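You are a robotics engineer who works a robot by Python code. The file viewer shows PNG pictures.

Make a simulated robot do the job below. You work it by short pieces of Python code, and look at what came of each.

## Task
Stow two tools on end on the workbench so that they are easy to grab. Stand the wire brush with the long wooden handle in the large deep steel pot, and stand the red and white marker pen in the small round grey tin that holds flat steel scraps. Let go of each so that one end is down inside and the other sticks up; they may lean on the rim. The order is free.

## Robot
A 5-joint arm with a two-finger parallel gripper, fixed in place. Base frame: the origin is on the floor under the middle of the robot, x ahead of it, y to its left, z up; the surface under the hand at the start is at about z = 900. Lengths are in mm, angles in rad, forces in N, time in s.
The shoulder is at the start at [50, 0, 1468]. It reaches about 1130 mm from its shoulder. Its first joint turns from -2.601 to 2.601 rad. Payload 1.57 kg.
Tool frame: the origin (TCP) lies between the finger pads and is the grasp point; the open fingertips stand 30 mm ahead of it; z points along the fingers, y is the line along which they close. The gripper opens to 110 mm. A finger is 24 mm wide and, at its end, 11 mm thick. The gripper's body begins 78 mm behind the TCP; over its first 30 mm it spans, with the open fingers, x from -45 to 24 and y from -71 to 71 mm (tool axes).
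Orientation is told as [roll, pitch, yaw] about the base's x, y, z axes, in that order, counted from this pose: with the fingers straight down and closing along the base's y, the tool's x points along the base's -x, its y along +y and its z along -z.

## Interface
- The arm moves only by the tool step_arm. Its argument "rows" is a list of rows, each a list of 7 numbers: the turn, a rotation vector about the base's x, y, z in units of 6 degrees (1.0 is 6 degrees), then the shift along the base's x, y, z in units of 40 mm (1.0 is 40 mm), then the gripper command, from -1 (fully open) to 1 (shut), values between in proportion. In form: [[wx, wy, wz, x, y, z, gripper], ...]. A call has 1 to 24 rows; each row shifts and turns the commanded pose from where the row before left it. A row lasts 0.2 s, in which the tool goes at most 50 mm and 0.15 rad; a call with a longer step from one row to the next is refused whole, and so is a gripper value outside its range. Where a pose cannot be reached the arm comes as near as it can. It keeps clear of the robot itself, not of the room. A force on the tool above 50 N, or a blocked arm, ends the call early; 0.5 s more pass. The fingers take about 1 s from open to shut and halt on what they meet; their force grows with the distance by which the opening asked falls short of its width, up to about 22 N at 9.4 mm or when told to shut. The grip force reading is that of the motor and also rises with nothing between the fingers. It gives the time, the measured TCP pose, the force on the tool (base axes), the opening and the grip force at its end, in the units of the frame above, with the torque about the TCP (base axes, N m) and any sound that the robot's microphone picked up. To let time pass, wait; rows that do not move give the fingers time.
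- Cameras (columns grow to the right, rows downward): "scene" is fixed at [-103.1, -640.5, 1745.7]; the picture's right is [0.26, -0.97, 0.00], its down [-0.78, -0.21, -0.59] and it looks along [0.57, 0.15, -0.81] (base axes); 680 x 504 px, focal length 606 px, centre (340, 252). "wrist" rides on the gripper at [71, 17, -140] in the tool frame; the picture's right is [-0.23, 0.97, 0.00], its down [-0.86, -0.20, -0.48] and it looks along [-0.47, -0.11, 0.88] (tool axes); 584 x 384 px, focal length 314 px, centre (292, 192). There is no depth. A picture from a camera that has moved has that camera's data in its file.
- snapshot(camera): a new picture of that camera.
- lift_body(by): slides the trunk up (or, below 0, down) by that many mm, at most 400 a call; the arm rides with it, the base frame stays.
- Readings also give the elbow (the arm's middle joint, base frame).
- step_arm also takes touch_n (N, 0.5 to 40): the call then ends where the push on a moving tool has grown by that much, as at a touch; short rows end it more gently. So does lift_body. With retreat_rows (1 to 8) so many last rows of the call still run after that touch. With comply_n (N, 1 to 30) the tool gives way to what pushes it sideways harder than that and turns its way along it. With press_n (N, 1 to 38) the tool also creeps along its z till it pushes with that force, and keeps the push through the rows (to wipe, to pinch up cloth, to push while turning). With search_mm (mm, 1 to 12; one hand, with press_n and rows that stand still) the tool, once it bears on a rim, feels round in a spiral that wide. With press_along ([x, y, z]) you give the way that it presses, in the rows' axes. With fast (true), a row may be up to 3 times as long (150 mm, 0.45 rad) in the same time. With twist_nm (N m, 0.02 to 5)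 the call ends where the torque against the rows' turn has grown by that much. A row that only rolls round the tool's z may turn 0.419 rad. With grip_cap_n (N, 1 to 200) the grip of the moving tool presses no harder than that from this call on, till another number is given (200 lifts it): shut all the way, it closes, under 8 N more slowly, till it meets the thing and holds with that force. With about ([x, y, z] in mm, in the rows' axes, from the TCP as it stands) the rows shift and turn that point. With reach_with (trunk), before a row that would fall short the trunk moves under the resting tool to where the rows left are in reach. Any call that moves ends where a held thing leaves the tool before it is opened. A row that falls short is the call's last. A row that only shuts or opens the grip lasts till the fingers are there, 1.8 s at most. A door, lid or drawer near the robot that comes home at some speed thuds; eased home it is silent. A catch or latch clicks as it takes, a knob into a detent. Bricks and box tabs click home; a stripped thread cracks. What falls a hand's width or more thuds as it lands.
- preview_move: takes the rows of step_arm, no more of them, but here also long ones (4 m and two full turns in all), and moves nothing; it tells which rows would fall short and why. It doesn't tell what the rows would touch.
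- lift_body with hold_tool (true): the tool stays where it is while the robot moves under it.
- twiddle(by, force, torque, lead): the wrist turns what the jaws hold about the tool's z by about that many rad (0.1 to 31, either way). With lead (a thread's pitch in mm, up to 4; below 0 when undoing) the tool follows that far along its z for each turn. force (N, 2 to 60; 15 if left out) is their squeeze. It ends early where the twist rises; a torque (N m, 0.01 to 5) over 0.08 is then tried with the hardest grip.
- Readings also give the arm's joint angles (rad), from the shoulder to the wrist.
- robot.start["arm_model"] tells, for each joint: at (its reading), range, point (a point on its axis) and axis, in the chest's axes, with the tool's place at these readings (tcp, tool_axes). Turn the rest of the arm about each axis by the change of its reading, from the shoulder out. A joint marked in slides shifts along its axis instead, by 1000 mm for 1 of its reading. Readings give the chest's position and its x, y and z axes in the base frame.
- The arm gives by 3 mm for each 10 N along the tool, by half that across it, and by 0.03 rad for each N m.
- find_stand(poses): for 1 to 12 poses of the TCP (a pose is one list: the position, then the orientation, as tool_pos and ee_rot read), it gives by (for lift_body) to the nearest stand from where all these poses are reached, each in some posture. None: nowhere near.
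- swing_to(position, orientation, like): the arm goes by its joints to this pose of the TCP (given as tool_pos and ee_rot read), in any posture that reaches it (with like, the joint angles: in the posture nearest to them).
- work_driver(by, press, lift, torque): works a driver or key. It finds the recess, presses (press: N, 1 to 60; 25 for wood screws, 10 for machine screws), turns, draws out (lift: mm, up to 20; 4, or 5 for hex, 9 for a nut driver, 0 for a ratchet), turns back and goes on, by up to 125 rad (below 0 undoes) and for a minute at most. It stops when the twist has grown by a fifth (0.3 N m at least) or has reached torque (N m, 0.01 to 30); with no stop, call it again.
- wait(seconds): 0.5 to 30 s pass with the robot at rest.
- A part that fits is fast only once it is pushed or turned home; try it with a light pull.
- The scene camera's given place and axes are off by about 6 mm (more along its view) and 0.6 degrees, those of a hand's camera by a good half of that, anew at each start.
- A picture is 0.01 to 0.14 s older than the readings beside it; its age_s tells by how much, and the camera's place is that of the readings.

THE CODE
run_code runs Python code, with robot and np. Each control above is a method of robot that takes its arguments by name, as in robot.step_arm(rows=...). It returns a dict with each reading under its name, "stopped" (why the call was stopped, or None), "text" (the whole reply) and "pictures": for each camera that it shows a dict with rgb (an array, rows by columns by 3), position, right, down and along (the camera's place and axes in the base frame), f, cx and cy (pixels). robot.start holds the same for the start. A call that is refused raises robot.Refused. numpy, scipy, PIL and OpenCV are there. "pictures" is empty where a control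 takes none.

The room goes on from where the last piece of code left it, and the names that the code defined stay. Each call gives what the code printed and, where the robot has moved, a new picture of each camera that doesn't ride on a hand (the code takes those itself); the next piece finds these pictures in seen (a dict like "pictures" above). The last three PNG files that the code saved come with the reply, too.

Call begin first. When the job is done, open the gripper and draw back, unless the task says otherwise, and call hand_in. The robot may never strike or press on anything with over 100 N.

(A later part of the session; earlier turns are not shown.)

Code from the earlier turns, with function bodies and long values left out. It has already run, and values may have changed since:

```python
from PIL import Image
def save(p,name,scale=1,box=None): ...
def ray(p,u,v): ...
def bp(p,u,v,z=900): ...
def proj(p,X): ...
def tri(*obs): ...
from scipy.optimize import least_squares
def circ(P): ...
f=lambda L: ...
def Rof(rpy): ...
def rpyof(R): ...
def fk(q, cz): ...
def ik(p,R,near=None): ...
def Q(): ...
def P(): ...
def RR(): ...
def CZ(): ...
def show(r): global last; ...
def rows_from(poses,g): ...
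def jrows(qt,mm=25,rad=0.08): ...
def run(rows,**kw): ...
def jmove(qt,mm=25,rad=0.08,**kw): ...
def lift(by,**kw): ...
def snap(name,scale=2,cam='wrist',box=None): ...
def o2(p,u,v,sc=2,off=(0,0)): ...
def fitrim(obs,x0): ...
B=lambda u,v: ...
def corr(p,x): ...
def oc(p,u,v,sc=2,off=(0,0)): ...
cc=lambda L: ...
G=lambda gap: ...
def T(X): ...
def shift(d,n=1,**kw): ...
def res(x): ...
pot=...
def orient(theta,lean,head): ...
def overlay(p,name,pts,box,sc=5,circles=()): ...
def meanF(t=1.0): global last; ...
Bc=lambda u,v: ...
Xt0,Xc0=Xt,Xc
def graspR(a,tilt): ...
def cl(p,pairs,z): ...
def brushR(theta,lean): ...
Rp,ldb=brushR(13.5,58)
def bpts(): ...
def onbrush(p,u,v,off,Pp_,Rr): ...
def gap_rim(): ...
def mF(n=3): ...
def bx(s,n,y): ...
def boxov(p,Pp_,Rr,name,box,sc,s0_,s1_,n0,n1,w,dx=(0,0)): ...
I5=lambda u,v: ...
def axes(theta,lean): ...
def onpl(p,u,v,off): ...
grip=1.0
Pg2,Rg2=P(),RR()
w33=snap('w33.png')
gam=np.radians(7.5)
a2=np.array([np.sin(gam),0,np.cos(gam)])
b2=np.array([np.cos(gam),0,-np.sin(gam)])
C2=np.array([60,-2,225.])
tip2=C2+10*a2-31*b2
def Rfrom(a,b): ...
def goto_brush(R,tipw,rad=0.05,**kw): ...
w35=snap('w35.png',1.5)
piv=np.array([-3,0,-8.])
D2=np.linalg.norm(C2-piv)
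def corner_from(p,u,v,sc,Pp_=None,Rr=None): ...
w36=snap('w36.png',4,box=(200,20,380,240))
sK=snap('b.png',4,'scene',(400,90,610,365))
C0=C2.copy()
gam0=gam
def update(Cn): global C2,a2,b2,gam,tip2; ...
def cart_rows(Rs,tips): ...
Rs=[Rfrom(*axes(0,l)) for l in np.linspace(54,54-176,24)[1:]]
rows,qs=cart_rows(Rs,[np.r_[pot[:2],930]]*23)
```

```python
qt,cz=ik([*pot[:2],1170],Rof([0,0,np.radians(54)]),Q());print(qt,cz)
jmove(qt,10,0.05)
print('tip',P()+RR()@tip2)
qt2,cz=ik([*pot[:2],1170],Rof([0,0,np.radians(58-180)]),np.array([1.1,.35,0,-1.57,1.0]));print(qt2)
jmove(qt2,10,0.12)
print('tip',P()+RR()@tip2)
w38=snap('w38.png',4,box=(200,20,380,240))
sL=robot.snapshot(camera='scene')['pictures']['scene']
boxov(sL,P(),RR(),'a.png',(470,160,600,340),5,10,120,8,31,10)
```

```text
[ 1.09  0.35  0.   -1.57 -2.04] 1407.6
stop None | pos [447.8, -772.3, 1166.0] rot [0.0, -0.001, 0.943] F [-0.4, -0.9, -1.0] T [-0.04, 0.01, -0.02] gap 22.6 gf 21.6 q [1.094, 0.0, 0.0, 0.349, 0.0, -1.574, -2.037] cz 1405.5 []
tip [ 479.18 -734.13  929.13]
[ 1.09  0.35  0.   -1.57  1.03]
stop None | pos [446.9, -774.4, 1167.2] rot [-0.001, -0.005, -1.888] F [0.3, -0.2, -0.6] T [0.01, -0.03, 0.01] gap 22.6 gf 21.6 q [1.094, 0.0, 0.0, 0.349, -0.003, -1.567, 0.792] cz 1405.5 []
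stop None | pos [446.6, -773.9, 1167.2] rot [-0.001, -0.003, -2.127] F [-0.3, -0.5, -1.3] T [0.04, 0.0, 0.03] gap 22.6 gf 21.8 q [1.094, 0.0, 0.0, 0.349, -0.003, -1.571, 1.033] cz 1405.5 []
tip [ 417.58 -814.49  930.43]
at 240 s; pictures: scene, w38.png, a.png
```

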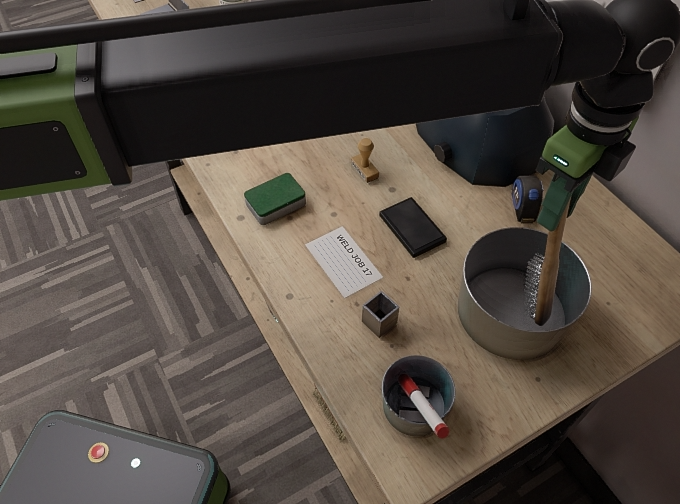

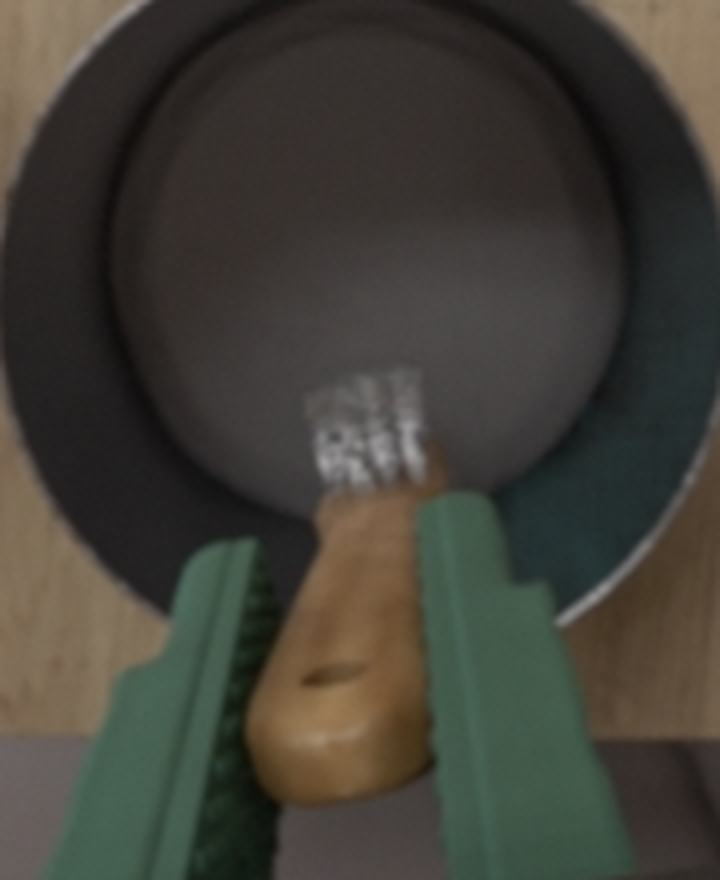

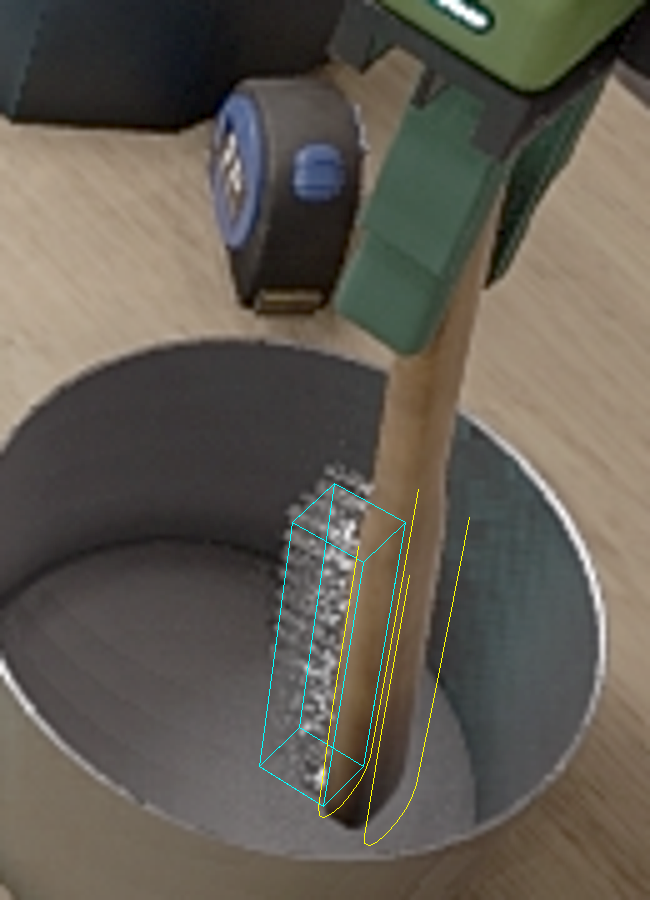

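```python
PL,RL=P(),RR()
RB=Rfrom(*axes(-22,238))
cw=np.r_[pot[:2],917]+ldb*40
tw=cw+RB@(tip2-C2);print(tw)
qt,cz=ik(tw-RB@tip2,RB,Q());print(qt,cz)
for t in (0.25,0.5,0.75,1):
    p,R,W=fk(Q()+(qt-Q())*t,CZ());print((p+R@tip2).round(0),(p+R@C2).round(0),np.linalg.norm((p+R@(C2-105*a2))[:2]-pot[:2]).round(0))
jmove(qt,10,0.04)
lift(cz-CZ(),touch_n=3)
print('corner',P()+RR()@C2)
w39=snap('w39.png',4,box=(200,20,380,240))
sM=robot.snapshot(camera='scene')['pictures']['scene'];PM,RM=P(),RR()
boxov(sM,P(),RR(),'a.png',(440,150,570,330),6,10,120,8,31,10)
```

```text
[ 452.14 -765.23  919.34]
[ 0.94  0.29 -0.18 -1.5   1.2 ] 1375.526675619753
[ 427. -800.  934.] [ 445. -772.  936.] 23.0
[ 436. -788.  938.] [ 453. -760.  939.] 42.0
[ 444. -776.  943.] [ 461. -749.  942.] 61.0
[ 452. -765.  949.] [ 469. -738.  947.] 79.0
stop None | pos [502.8, -687.6, 1171.2] rot [0.001, -0.191, -2.132] F [-0.4, 0.3, -0.8] T [0.04, -0.03, 0.01] gap 22.6 gf 21.6 q [0.937, 0.0, 0.0, 0.286, -0.176, -1.499, 1.201] cz 1405.9 []
stop None | pos [503.8, -688.8, 1140.9] rot [0.001, -0.191, -2.132] F [-1.0, 1.1, -0.6] T [0.07, -0.01, -0.01] gap 22.6 gf 22.1 q [0.937, 0.0, 0.0, 0.286, -0.176, -1.499, 1.199] cz 1376.2 []
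corner [ 469.19 -738.71  915.35]
at 245 s; pictures: scene, w39.png, a.png
```

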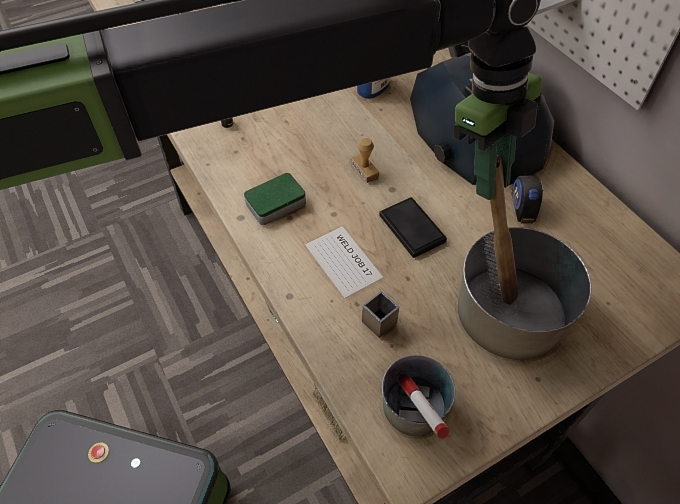

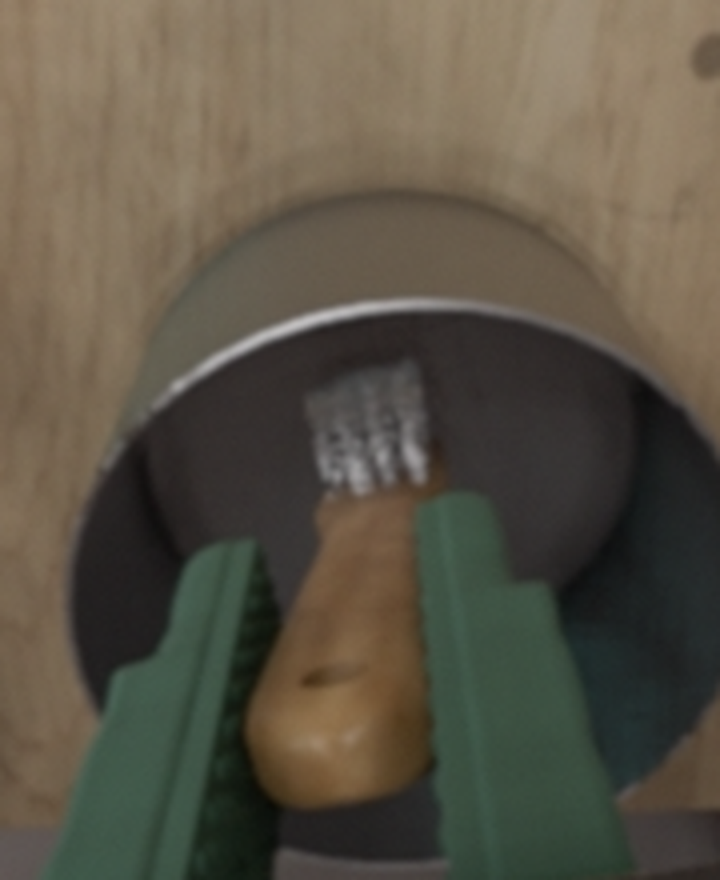

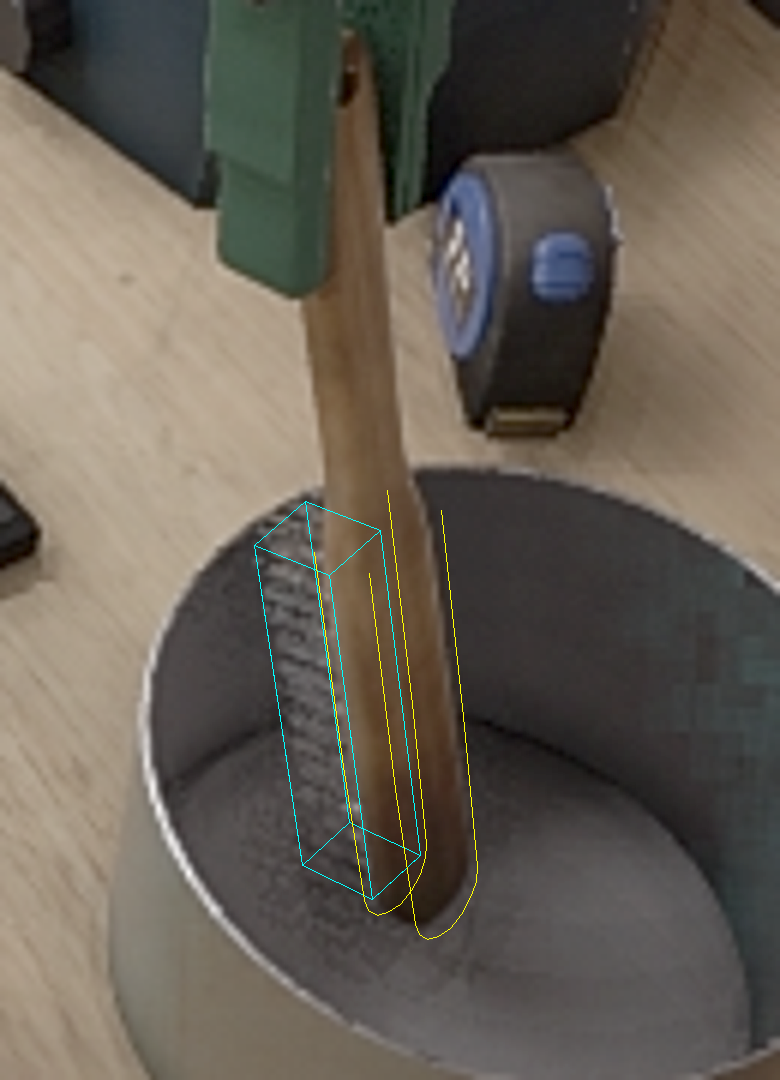

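```python
F0,T0=mF(4);print(F0)
lift(-8,touch_n=2.5)
for st in [2.0]*6:
    r=robot.lift_body(by=-st,touch_n=2.5)
    F,Tq=mF(2);print(r['stopped'],P()+RR()@C2,CZ(),F-F0,Tq-T0)
    if (F-F0)[2]>1.2 or r['stopped']: break
w40=snap('w40.png',6,box=(230,60,350,200))
```

```text
[ 0.05 -0.25 -1.05]
stop the force on the tool changed by as much as was asked; the commanded pose is now the measured one | pos [503.7, -687.7, 1138.4] rot [0.0, -0.191, -2.132] F [-0.7, -0.2, -1.1] T [0.05, -0.06, -0.01] gap 22.7 gf 21.7 q [0.937, 0.0, 0.0, 0.286, -0.176, -1.501, 1.201] cz 1371.9 []
the force on the tool changed by as much as was asked; the commanded pose is now the measured one [ 469.35 -738.39  912.67] 1370.5 [1.15 1.2  2.7 ] [-0.06  0.03  0.  ]
at 250 s; pictures: scene, w40.png
```

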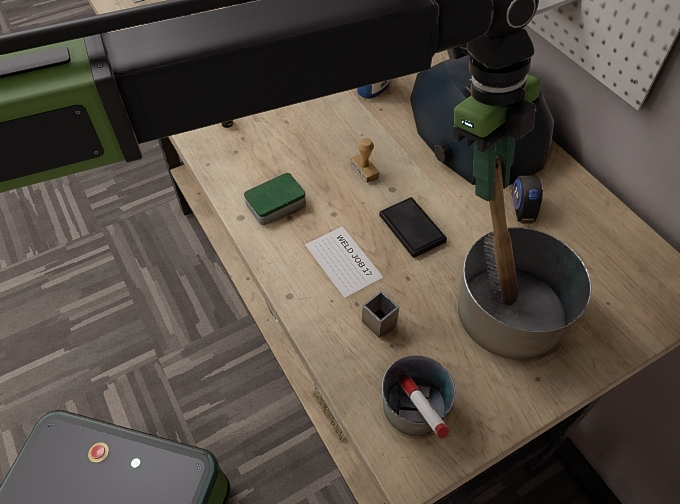

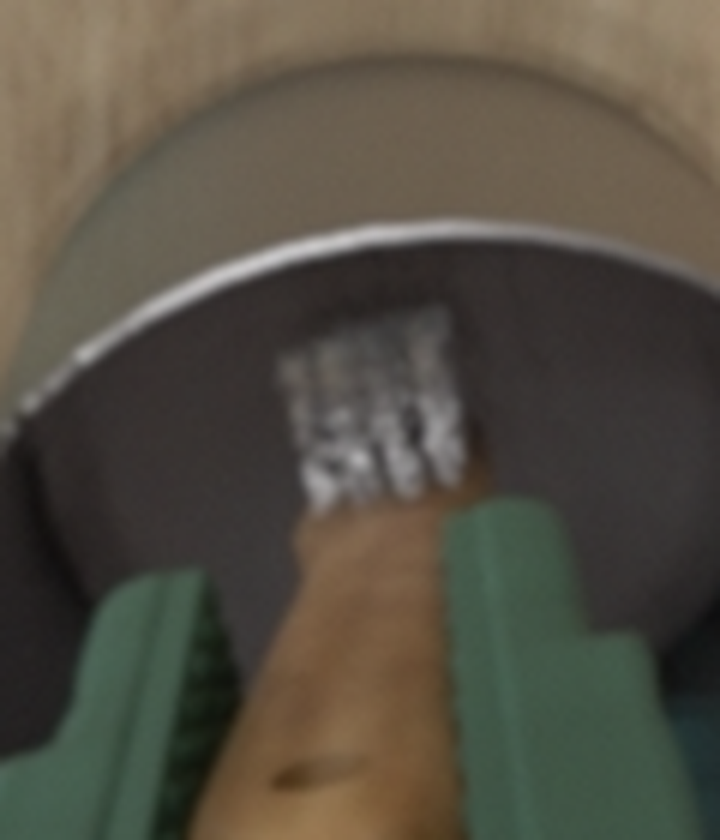

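```python
cz_floor=CZ()
lift(3.5)
shift(ldb*6,3)
print(P()+RR()@C2)
w41=snap('w41.png',6,box=(230,60,350,200))
```

```text
stop None | pos [503.0, -687.2, 1140.4] rot [0.001, -0.191, -2.132] F [-0.6, -0.2, -1.3] T [0.05, -0.02, -0.02] gap 22.6 gf 21.5 q [0.937, 0.0, 0.0, 0.286, -0.176, -1.499, 1.201] cz 1375.5 []
stop None | pos [507.6, -682.2, 1141.8] rot [0.001, -0.191, -2.132] F [-0.7, -0.1, -1.3] T [0.09, -0.01, -0.01] gap 22.6 gf 21.2 q [0.93, 0.0, 0.0, 0.284, -0.176, -1.501, 1.208] cz 1375.6 []
[ 472.99 -732.11  916.25]
at 253 s; pictures: scene, w41.png
```

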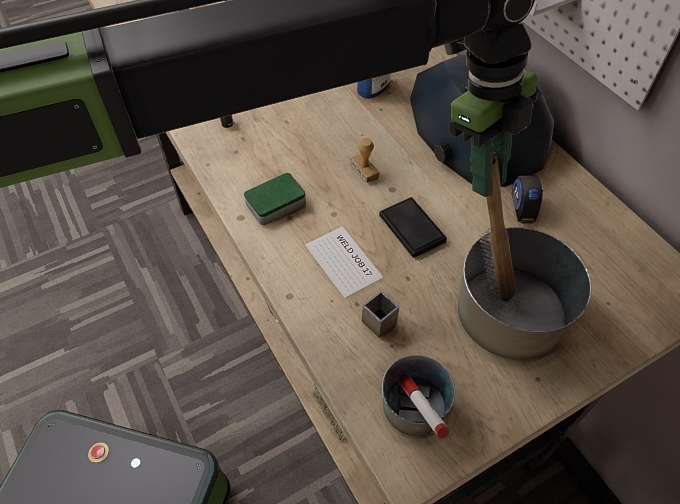

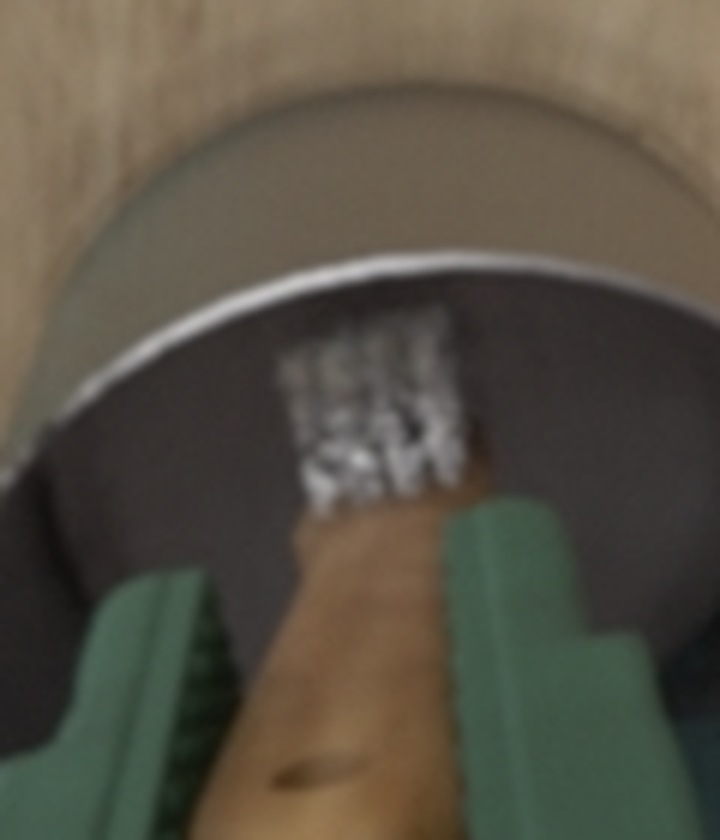

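```python
O6=lambda p,u,v:oc(p,u,v,6,(230,60))
E1,E2=bp(*O6(w41,277,352),z=pot[2]+5),bp(*O6(w41,449,304),z=pot[2]+5)
mid=(E1+E2)/2;e=E2-E1
print(E1,E2,'width',np.linalg.norm(e),'face normal heading',np.degrees(np.arctan2(-e[0],e[1])),np.degrees(np.arctan2(e[0],-e[1])))
rimpts=np.array([bp(*O6(w41,u,v),z=pot[2]) for u,v in [(80,408),(160,350),(260,298),(360,270),(460,260),(560,268),(660,295),(715,320)]])
r_=least_squares(lambda c:np.linalg.norm(rimpts[:,:2]-c,axis=1)-pot[3],pot[:2]);cpot=r_.x;print('centre',cpot,r_.fun)
v=mid[:2]-cpot;print('radial heading',np.degrees(np.arctan2(v[1],v[0])),np.linalg.norm(E1[:2]-cpot),np.linalg.norm(E2[:2]-cpot))
u=-RR()@a2;print('lean heading',np.degrees(np.arctan2(u[1],u[0])))
sN=robot.snapshot(camera='scene')['pictures']['scene']
boxov(sN,P(),RR(),'a.png',(455,200,545,320),9,10,120,8,31,10)
```

```text
[ 484.66 -695.16 1003.95] [ 508.27 -708.44 1003.95] width 27.088450311209556 face normal heading -119.36969890832782 60.63030109167217
centre [ 448.71 -770.99] [-0.4  -0.45  0.27  0.49  0.51  0.24 -0.24 -0.64]
radial heading 55.386556273763716 83.91919880846724 86.36362338000552
lean heading 57.99663314970268
at 253 s; pictures: a.png
```

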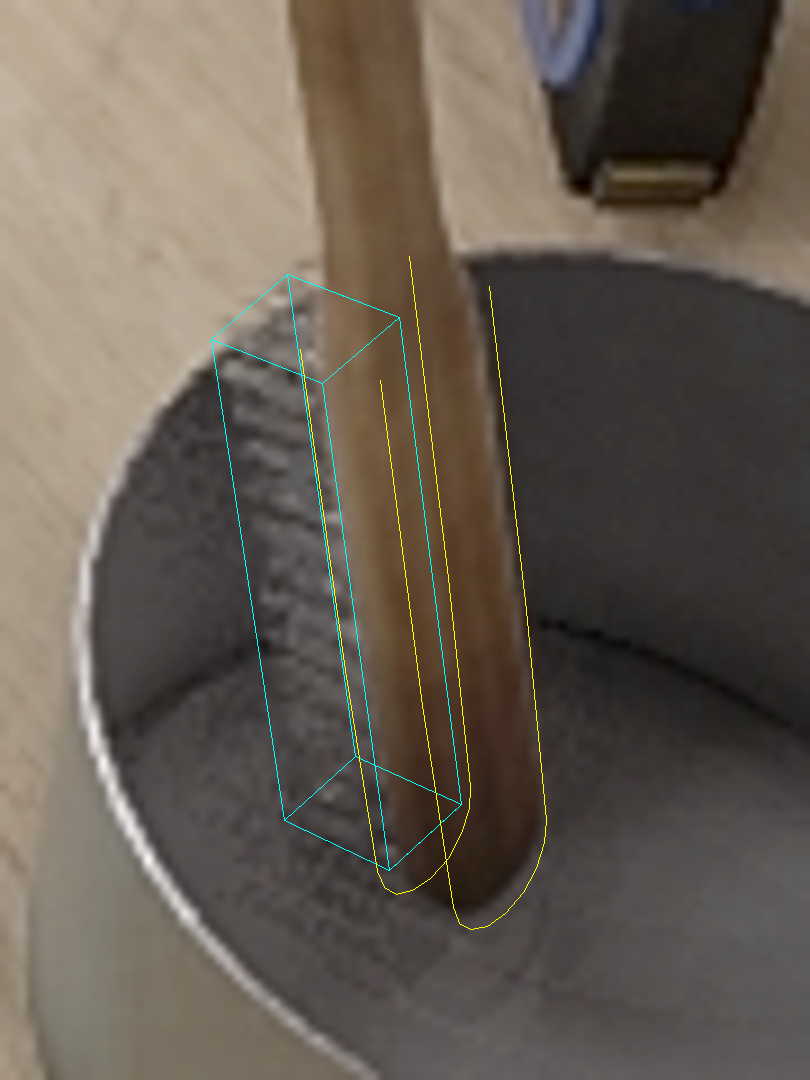

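```python
lat=np.array([np.cos(np.radians(148)),np.sin(np.radians(148)),0])
shift(lat*5.5+ldb*2.5,3)
F0,T0=mF(4);print(F0,T0)
for st in [2.0,1.2,1.2,1.2,1.2]:
    r=robot.lift_body(by=-st,touch_n=2.5)
    F,Tq=mF(3);print(r['stopped'],P()+RR()@C2,CZ(),F-F0,Tq-T0)
    if (F-F0)[2]>0.9 or r['stopped']: break
w42=snap('w42.png',6,box=(230,60,350,200))
```

```text
stop None | pos [504.1, -677.5, 1140.3] rot [0.001, -0.191, -2.132] F [-0.3, 0.1, -1.0] T [0.02, -0.04, 0.0] gap 22.6 gf 22.0 q [0.93, 0.0, 0.0, 0.279, -0.176, -1.501, 1.208] cz 1375.6 []
[-0.12  0.4  -0.78] [ 0.06 -0.04  0.02]
None [ 468.19 -727.71  914.65] 1373.9 [-0.04 -0.4  -0.53] [-0.03 -0.01 -0.02]
None [ 467.99 -728.91  913.25] 1371.7 [ 0.39 -0.67  0.54] [-0.04  0.02 -0.02]
the force on the tool changed by as much as was asked; the commanded pose is now the measured one [ 469.59 -727.91  913.35] 1371.5 [ 0.46 -0.37  0.07] [-0.01 -0.   -0.01]
at 263 s; pictures: scene, w42.png
```

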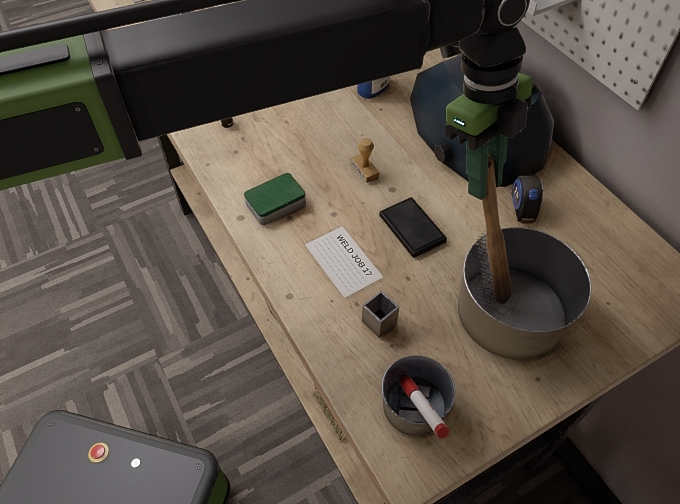

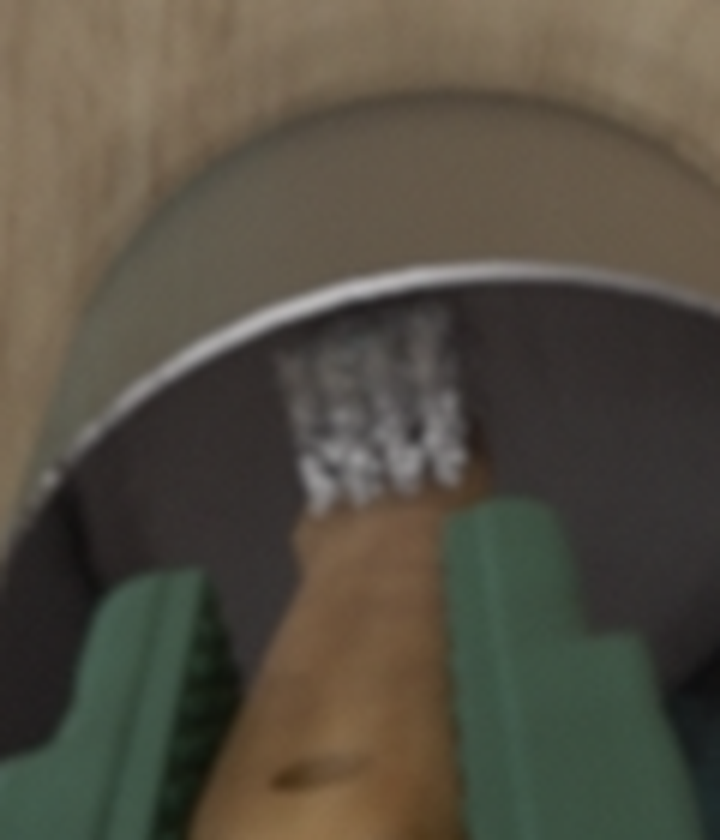

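```python
acc=np.mean([robot.snapshot(camera='wrist')['pictures']['wrist']['rgb'].astype(float) for i in range(4)],0)
wa=dict(w42,rgb=np.clip(acc*1.6,0,255).astype(np.uint8))
save(wa,'b.png',10,(255,90,335,160))
boxov(w42,P(),RR(),'a.png',(255,90,335,160),10,10,120,8,31,11)
for s in (100,110,120):
    X=P()+RR()@bx(s,31,0);print(s,X,np.linalg.norm(X[:2]-pot[:2]))
```

```text
100 [ 487.33 -699.52  996.89] 82.0449932588924
110 [ 489.3  -696.36 1006.17] 85.75864120130844
120 [ 491.27 -693.21 1015.45] 89.47283506387762
at 263 s; pictures: b.png, a.png
```

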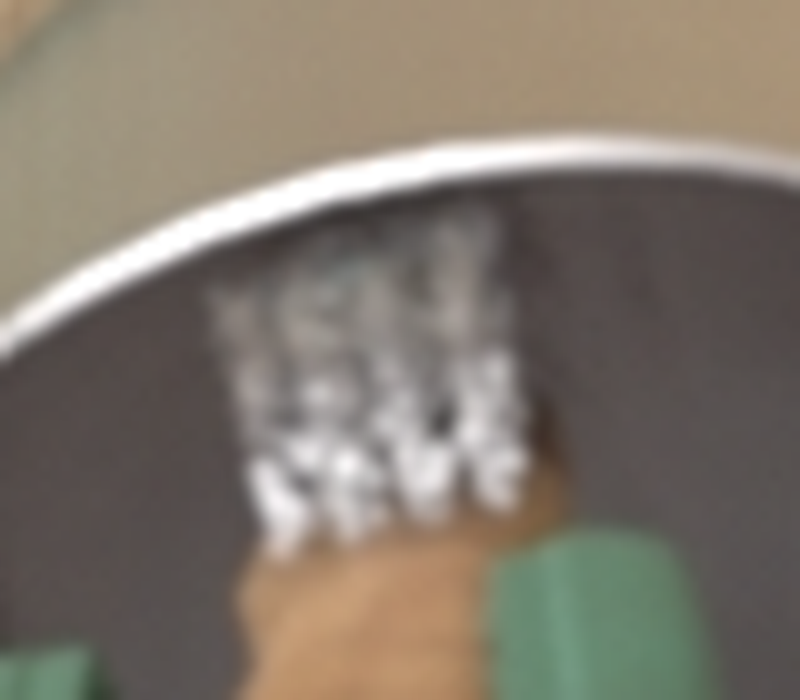

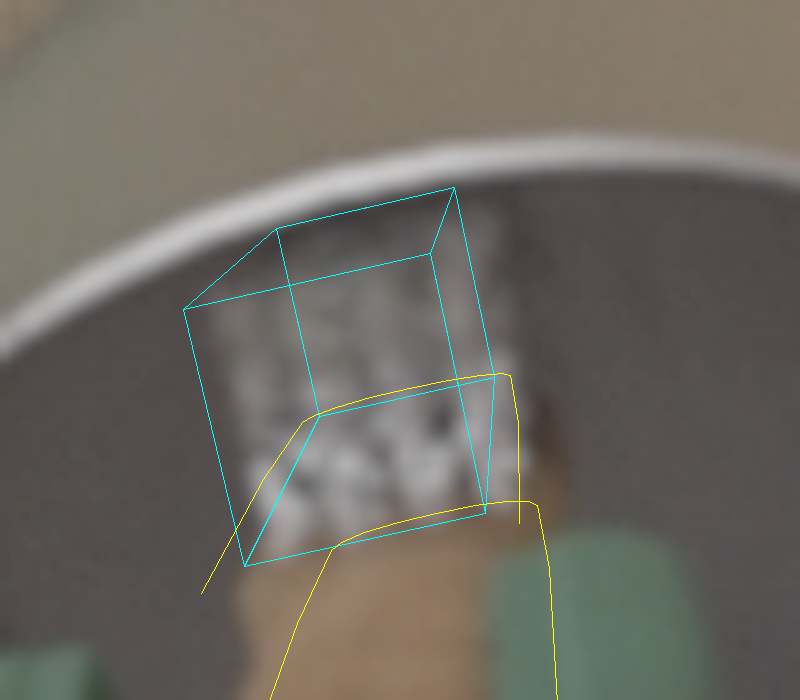

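```python
import cv2
def wavg(n=2): 
    L=[robot.snapshot(camera='wrist')['pictures']['wrist'] for i in range(n)]
    return dict(L[-1],rgb=np.mean([l['rgb'].astype(float) for l in L],0).astype(np.uint8))
def tshift(pa,pb,box,m=6):
    A=cv2.resize(pa['rgb'][box[1]:box[3],box[0]:box[2]].mean(2).astype(np.float32),None,fx=5,fy=5,interpolation=cv2.INTER_CUBIC)
    Bq=cv2.resize(pb['rgb'][box[1]-m:box[3]+m,box[0]-m:box[2]+m].mean(2).astype(np.float32),None,fx=5,fy=5,interpolation=cv2.INTER_CUBIC)
    r=cv2.matchTemplate(Bq,A,cv2.TM_CCOEFF_NORMED);_,mx,_,loc=cv2.minMaxLoc(r);return (np.array(loc)/5-m),round(mx,2)
lift(2.5)
ref=wavg();ims=[ref]
for i in range(4):
    shift(ldb*1.5)
    p=wavg();ims.append(p)
    sh=tshift(ref,p,(277,128,310,150));print('brush',sh,'rim',tshift(ref,p,(285,99,325,110),10),P()+RR()@C2)
    if sh[0][1]>=0.6: break
Image.fromarray(np.hstack([np.clip(p['rgb'][90:160,260:330]*1.5,0,255).astype(np.uint8) for p in ims])).resize((70*4*len(ims),280),Image.BICUBIC).save('a.png')
```

```text
stop None | pos [503.4, -679.3, 1141.4] rot [0.001, -0.191, -2.132] F [-0.7, 0.0, -1.5] T [0.03, -0.04, 0.04] gap 22.6 gf 22.4 q [0.93, 0.0, 0.0, 0.278, -0.178, -1.501, 1.208] cz 1373.5 []
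stop None | pos [504.2, -676.3, 1139.7] rot [0.001, -0.191, -2.132] F [-0.3, 0.2, -1.6] T [0.03, -0.05, 0.0] gap 22.6 gf 22.8 q [0.929, 0.0, 0.0, 0.278, -0.176, -1.501, 1.21] cz 1374.6 []
brush (array([0., 0.]), 0.99) rim (array([-0.2,  1.8]), 1.0) [ 469.59 -726.21  914.15]
stop None | pos [504.5, -676.1, 1139.7] rot [0.001, -0.189, -2.132] F [-0.1, -0.1, -1.6] T [0.07, -0.06, 0.03] gap 22.6 gf 22.3 q [0.929, 0.0, 0.0, 0.278, -0.176, -1.501, 1.21] cz 1374.6 []
brush (array([0., 0.]), 0.97) rim (array([0.4, 2. ]), 1.0) [ 470.13 -725.63  914.03]
stop None | pos [505.6, -674.2, 1141.4] rot [0.001, -0.193, -2.132] F [0.1, -1.1, -0.8] T [-0.06, 0.01, -0.02] gap 22.6 gf 21.6 q [0.925, 0.0, 0.0, 0.276, -0.18, -1.501, 1.213] cz 1374.6 []
brush (array([0., 0.]), 0.98) rim (array([0.8, 3.6]), 0.99) [ 470.75 -724.49  915.97]
stop None | pos [506.7, -671.5, 1141.5] rot [0.001, -0.196, -2.13] F [-1.4, -1.6, -0.9] T [-0.05, 0.04, -0.02] gap 22.6 gf 21.7 q [0.92, 0.0, 0.0, 0.274, -0.183, -1.501, 1.218] cz 1374.6 []
brush (array([0.8, 2.6]), 0.87) rim (array([1.2, 6. ]), 0.99) [ 471.59 -722.43  916.26]
at 266 s; pictures: scene, a.png
```

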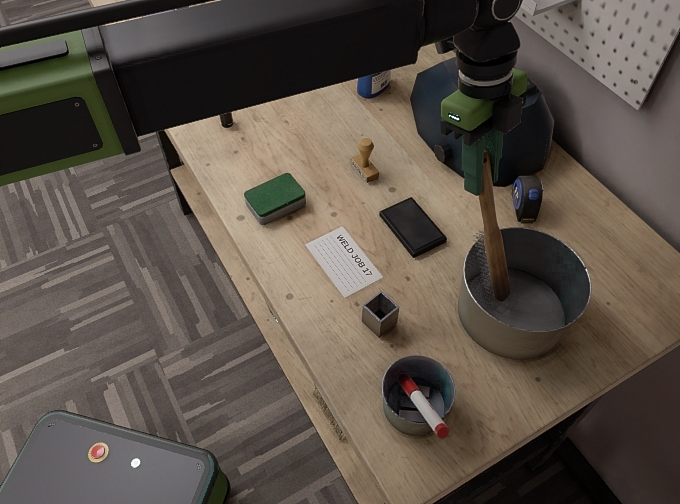

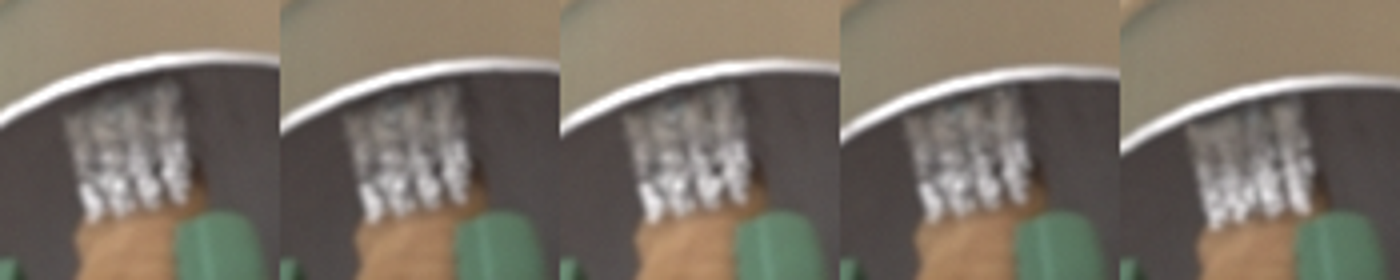

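```python
shift(-ldb*1.2)
F0,T0=mF(3);print(F0,T0)
for st in [2.0,1.2,1.2,1.2,1.2]:
    r=robot.lift_body(by=-st,touch_n=3)
    F,Tq=mF(3);p=wavg();print(r['stopped'],P()+RR()@C2,CZ(),F,Tq,tshift(ref,p,(277,128,310,150),8))
    if F[2]>0.0 or r['stopped']: break
save(p,'a.png',6,(230,60,350,200))
```

```text
stop None | pos [506.0, -674.0, 1141.2] rot [0.002, -0.187, -2.131] F [0.2, -0.2, -1.5] T [0.06, -0.02, 0.01] gap 22.3 gf 21.8 q [0.923, 0.0, 0.0, 0.276, -0.176, -1.503, 1.213] cz 1374.6 []
[ 0.13 -0.53 -1.1 ] [ 0.03 -0.02  0.01]
None [ 471.17 -723.89  912.53] 1373.1 [-0.33  0.07 -1.47] [ 0.05 -0.04  0.02] (array([0.8, 2.6]), 0.85)
None [ 471.97 -724.09  912.23] 1370.0 [-0.27 -0.7  -1.87] [ 0.05  0.   -0.01] (array([0.8, 2.6]), 0.86)
the force on the tool changed by as much as was asked; the commanded pose is now the measured one [ 471.77 -724.19  912.43] 1370.2 [-0.2  0.4 -1.5] [ 0.05 -0.03 -0.01] (array([0.6, 2.4]), 0.84)
at 276 s; pictures: scene, a.png
```

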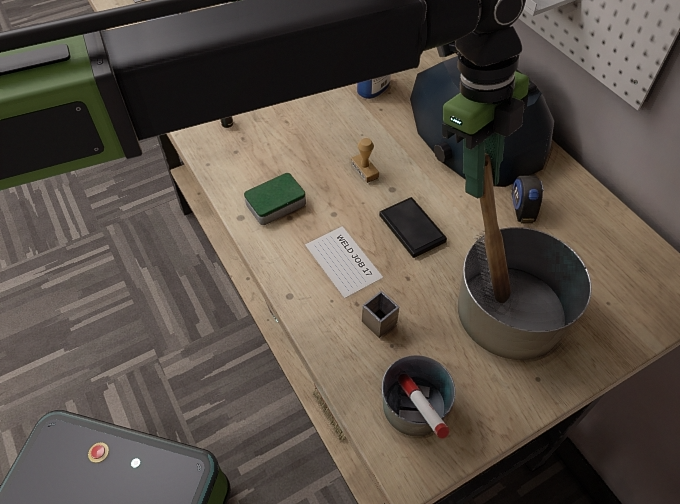

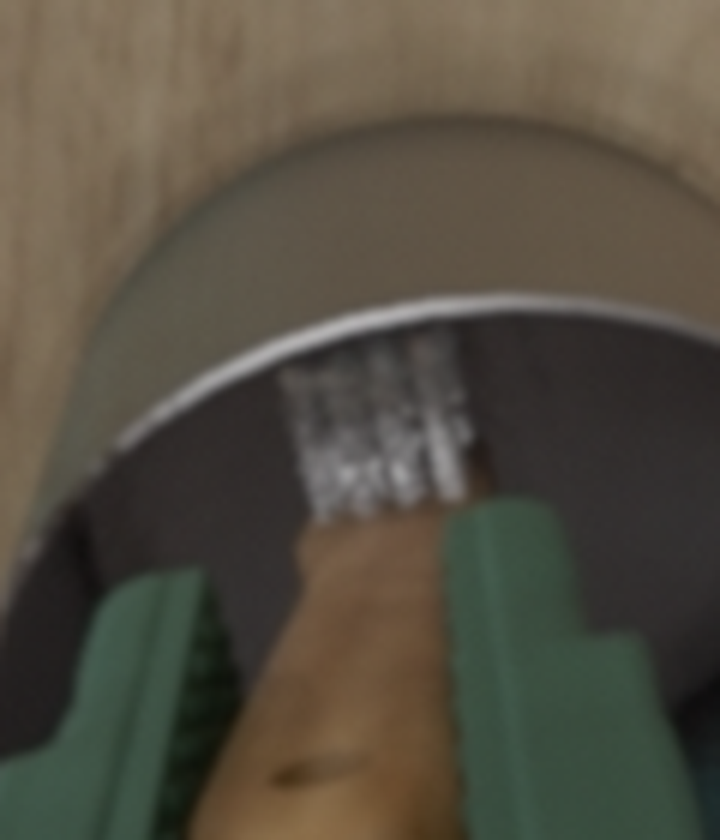

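```python
seq=[]
for g in (13,16.5,20,23.5,27):
    r=robot.step_arm(rows=[[0,0,0,0,0,0,G(g)]]);last=r
    p=robot.snapshot(camera='wrist')['pictures']['wrist'];seq.append(p);print(g,r['finger_gap'],r['gripper_force'],r['contact_force'],r['stopped'])
grip=G(27)
for i in range(3):
    show(robot.wait(seconds=1));seq.append(robot.snapshot(camera='wrist')['pictures']['wrist'])
S=[np.clip(p['rgb'][80:240,240:350]*1.4,0,255).astype(np.uint8) for p in seq]
Image.fromarray(np.vstack([np.hstack(S[:4]),np.hstack(S[4:])])).resize((440*3,320*3),Image.BICUBIC).save('a.png')
print(last['text'])
```

```text
13 22.3 22.0 [-0.3, 0.4, -1.0] None
16.5 22.5 13.7 [0.2, -0.3, -1.0] None
20 22.8 6.8 [-0.6, 0.3, -1.7] None
23.5 23.3 0.0 [-0.3, 0.2, -0.8] None
27 27.1 0.1 [-0.3, -0.6, 0.2] None
stop None | pos [506.6, -673.9, 1138.7] rot [0.002, -0.187, -2.13] F [-0.2, -0.2, -0.4] T [-0.01, 0.02, -0.01] gap 27.1 gf 0.1 q [0.925, 0.0, 0.0, 0.278, -0.175, -1.503, 1.211] cz 1370.2 []
stop None | pos [506.6, -673.9, 1138.7] rot [0.002, -0.187, -2.13] F [-0.3, 0.5, -1.4] T [0.02, 0.02, 0.0] gap 27.1 gf 0.0 q [0.925, 0.0, 0.0, 0.278, -0.175, -1.503, 1.211] cz 1370.2 []
stop None | pos [506.6, -673.9, 1138.7] rot [0.002, -0.187, -2.13] F [0.7, 0.1, -1.1] T [0.02, 0.01, 0.02] gap 27.1 gf 0.1 q [0.925, 0.0, 0.0, 0.278, -0.175, -1.503, 1.211] cz 1370.2 []
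time: 281.6
tool_pos: [506.6, -673.9, 1138.7]
ee_rot: [0.002, -0.187, -2.13]
contact_force: [0.7, 0.1, -1.1]
mean force: [-0.07, -0.03, -0.01]
torque: [0.02, 0.01, 0.02]
finger_gap: 27.1
gripper_force: 0.1
joint angles: [0.925, 0.0, 0.0, 0.278, -0.175, -1.503, 1.211]
elbow: [471.0, -558.1, 1372.4]
trunk travel left (down, up): [-866.0, 104.0]
chest position: [-0.5, -0.1, 1370.2]
chest axes: [[1.0, 0.0, 0.0001], [0.0, 1.0, 0.0], [-0.0001, 0.0, 1.0]]
at 282 s; pictures: scene, a.png
```

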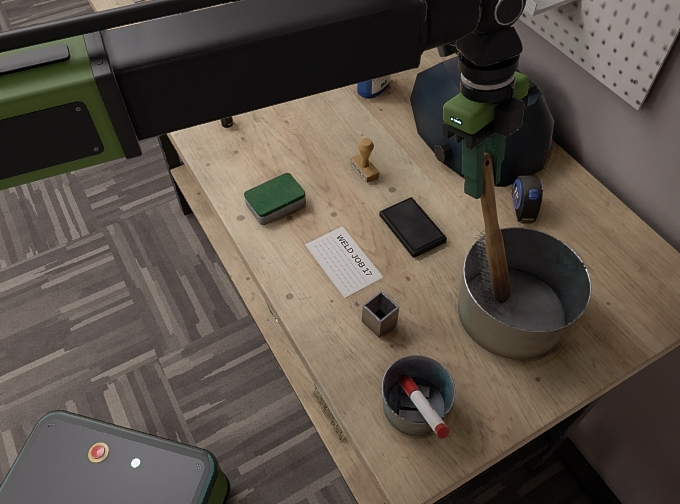

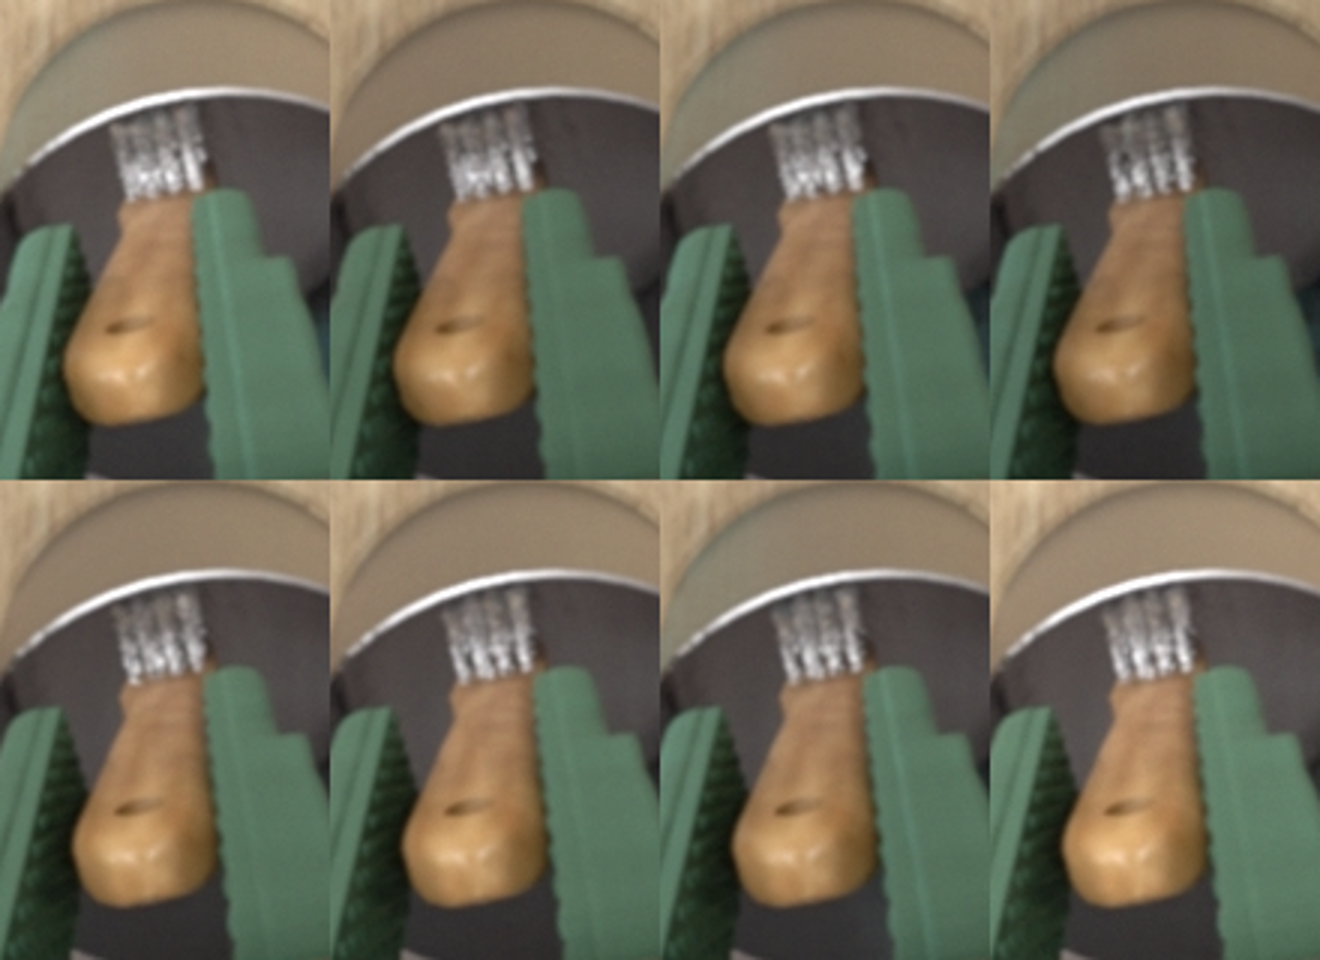

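```python
seq=[seq[-1]]
for g in (31,36,46):
    grip=G(g);last=robot.step_arm(rows=[[0,0,0,0,0,0,grip]]);robot.wait(seconds=1)
    seq.append(robot.snapshot(camera='wrist')['pictures']['wrist'])
    print(g,tshift(seq[0],seq[-1],(268,180,300,215),10))
for t in (3,10,20,20):
    show(robot.wait(seconds=t));seq.append(robot.snapshot(camera='wrist')['pictures']['wrist'])
    print(t,tshift(seq[0],seq[-1],(268,180,300,215),10))
S=[np.clip(p['rgb'][80:240,240:350]*1.4,0,255).astype(np.uint8) for p in seq]
Image.fromarray(np.vstack([np.hstack(S[:4]),np.hstack(S[4:])])).resize((440*3,320*3),Image.BICUBIC).save('a.png')
```

```text
31 (array([0., 0.]), 0.99)
36 (array([ 0.2, -0.2]), 0.96)
46 (array([-0.2, -0.2]), 0.91)
stop None | pos [506.4, -673.9, 1139.0] rot [-0.003, -0.193, -2.131] F [0.2, -0.3, 0.4] T [-0.02, 0.0, 0.01] gap 46.1 gf 0.1 q [0.923, 0.0, 0.0, 0.278, -0.182, -1.506, 1.213] cz 1370.2 []
3 (array([-0.2, -0.2]), 0.91)
stop None | pos [506.4, -673.9, 1139.0] rot [-0.003, -0.193, -2.131] F [-0.4, -0.5, -0.5] T [0.0, 0.0, 0.0] gap 46.1 gf 0.0 q [0.923, 0.0, 0.0, 0.278, -0.182, -1.506, 1.213] cz 1370.2 []
10 (array([-0.2, -0.2]), 0.91)
stop None | pos [506.4, -673.9, 1139.0] rot [-0.003, -0.193, -2.131] F [0.7, -0.3, 0.2] T [0.0, 0.01, 0.03] gap 46.1 gf 0.1 q [0.923, 0.0, 0.0, 0.278, -0.182, -1.506, 1.213] cz 1370.2 []
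20 (array([-0.2, -0.2]), 0.91)
stop None | pos [506.4, -673.9, 1139.0] rot [-0.003, -0.193, -2.131] F [-0.8, 0.7, 0.1] T [0.0, -0.03, -0.01] gap 46.1 gf 0.0 q [0.923, 0.0, 0.0, 0.278, -0.182, -1.506, 1.213] cz 1370.2 []
20 (array([-0.2, -0.2]), 0.91)
at 340 s; pictures: scene, a.png
```

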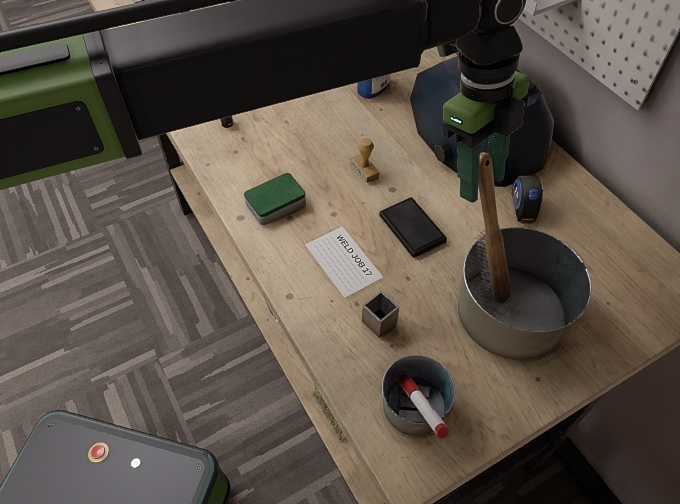

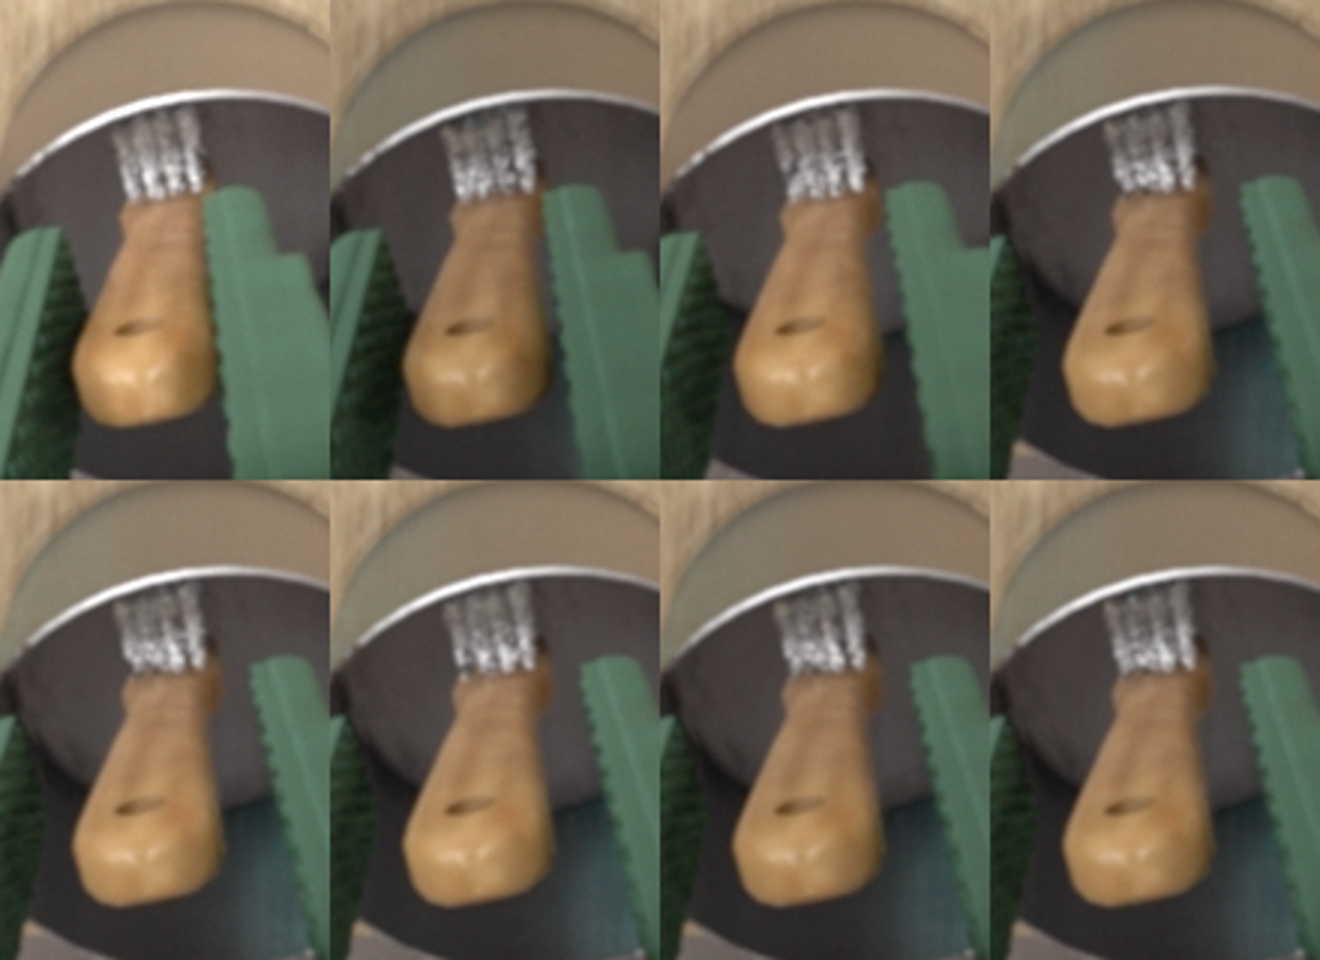

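```python
grip=G(70);run([[0,0,0,0,0,0,grip]])
lift(50,touch_n=4);lift(48)
um=(Xt0-Xc0)/np.linalg.norm(Xt0-Xc0);hm=np.degrees(np.arctan2(um[1],um[0]));print(um,hm)
am,bm=axes(57.3,hm)
g_=np.radians(30)
zt=np.cos(g_)*am-np.sin(g_)*bm;xt=np.cos(g_)*bm+np.sin(g_)*am
R3=np.c_[xt,np.cross(zt,xt),zt]
P3=Xt0+20*am-15*zt
q3,cz3=ik(P3,R3,np.array([1.5,0.2,0.4,-1.8,1.0]));print(P3,q3,cz3,Q())
# first pull in towards the robot, away from the brush
qa=Q();qa[1]=0.12
for A,Bq in [(Q(),qa),(qa,q3)]:
    for t in (0.25,0.5,0.75,1):
        p,R,W=fk(A+(Bq-A)*t,CZ());print(p.round(0),(p+30*R[:,2]).round(0))
sO=snap('b.png',4,'scene',(360,120,620,450))
```

```text
stop None | pos [505.8, -675.5, 1136.4] rot [-0.003, -0.193, -2.131] F [0.2, 0.0, 0.2] T [-0.04, 0.02, 0.0] gap 70.3 gf 0.0 q [0.923, 0.0, 0.0, 0.278, -0.18, -1.506, 1.213] cz 1369.4 []
stop None | pos [506.4, -674.0, 1186.8] rot [-0.003, -0.193, -2.131] F [-0.7, -0.8, -0.5] T [0.02, -0.01, -0.02] gap 70.3 gf 0.0 q [0.923, 0.0, 0.0, 0.278, -0.182, -1.506, 1.213] cz 1421.2 []
stop None | pos [505.3, -674.7, 1234.6] rot [-0.003, -0.193, -2.131] F [0.5, -0.7, -1.0] T [0.0, 0.03, 0.03] gap 70.3 gf 0.1 q [0.923, 0.0, 0.0, 0.278, -0.18, -1.506, 1.213] cz 1468.7 []
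[-0.69 -0.48  0.54] -145.5365232561491
[ 198.95 -685.7   992.47] [ 1.49  0.23  0.42 -1.8   1.1 ] 1203.5784851401627 [ 0.92  0.28 -0.18 -1.51  1.21]
[ 483. -642. 1235.] [ 480. -647. 1206.]
[ 459. -611. 1235.] [ 456. -616. 1206.]
[ 435. -579. 1235.] [ 432. -584. 1206.]
[ 412. -548. 1235.] [ 408. -553. 1206.]
[ 366. -585. 1231.] [ 365. -585. 1201.]
[ 317. -621. 1234.] [ 319. -617. 1204.]
[ 261. -655. 1243.] [ 268. -648. 1214.]
[ 199. -686. 1258.] [ 210. -678. 1231.]
at 345 s; pictures: scene, b.png
```

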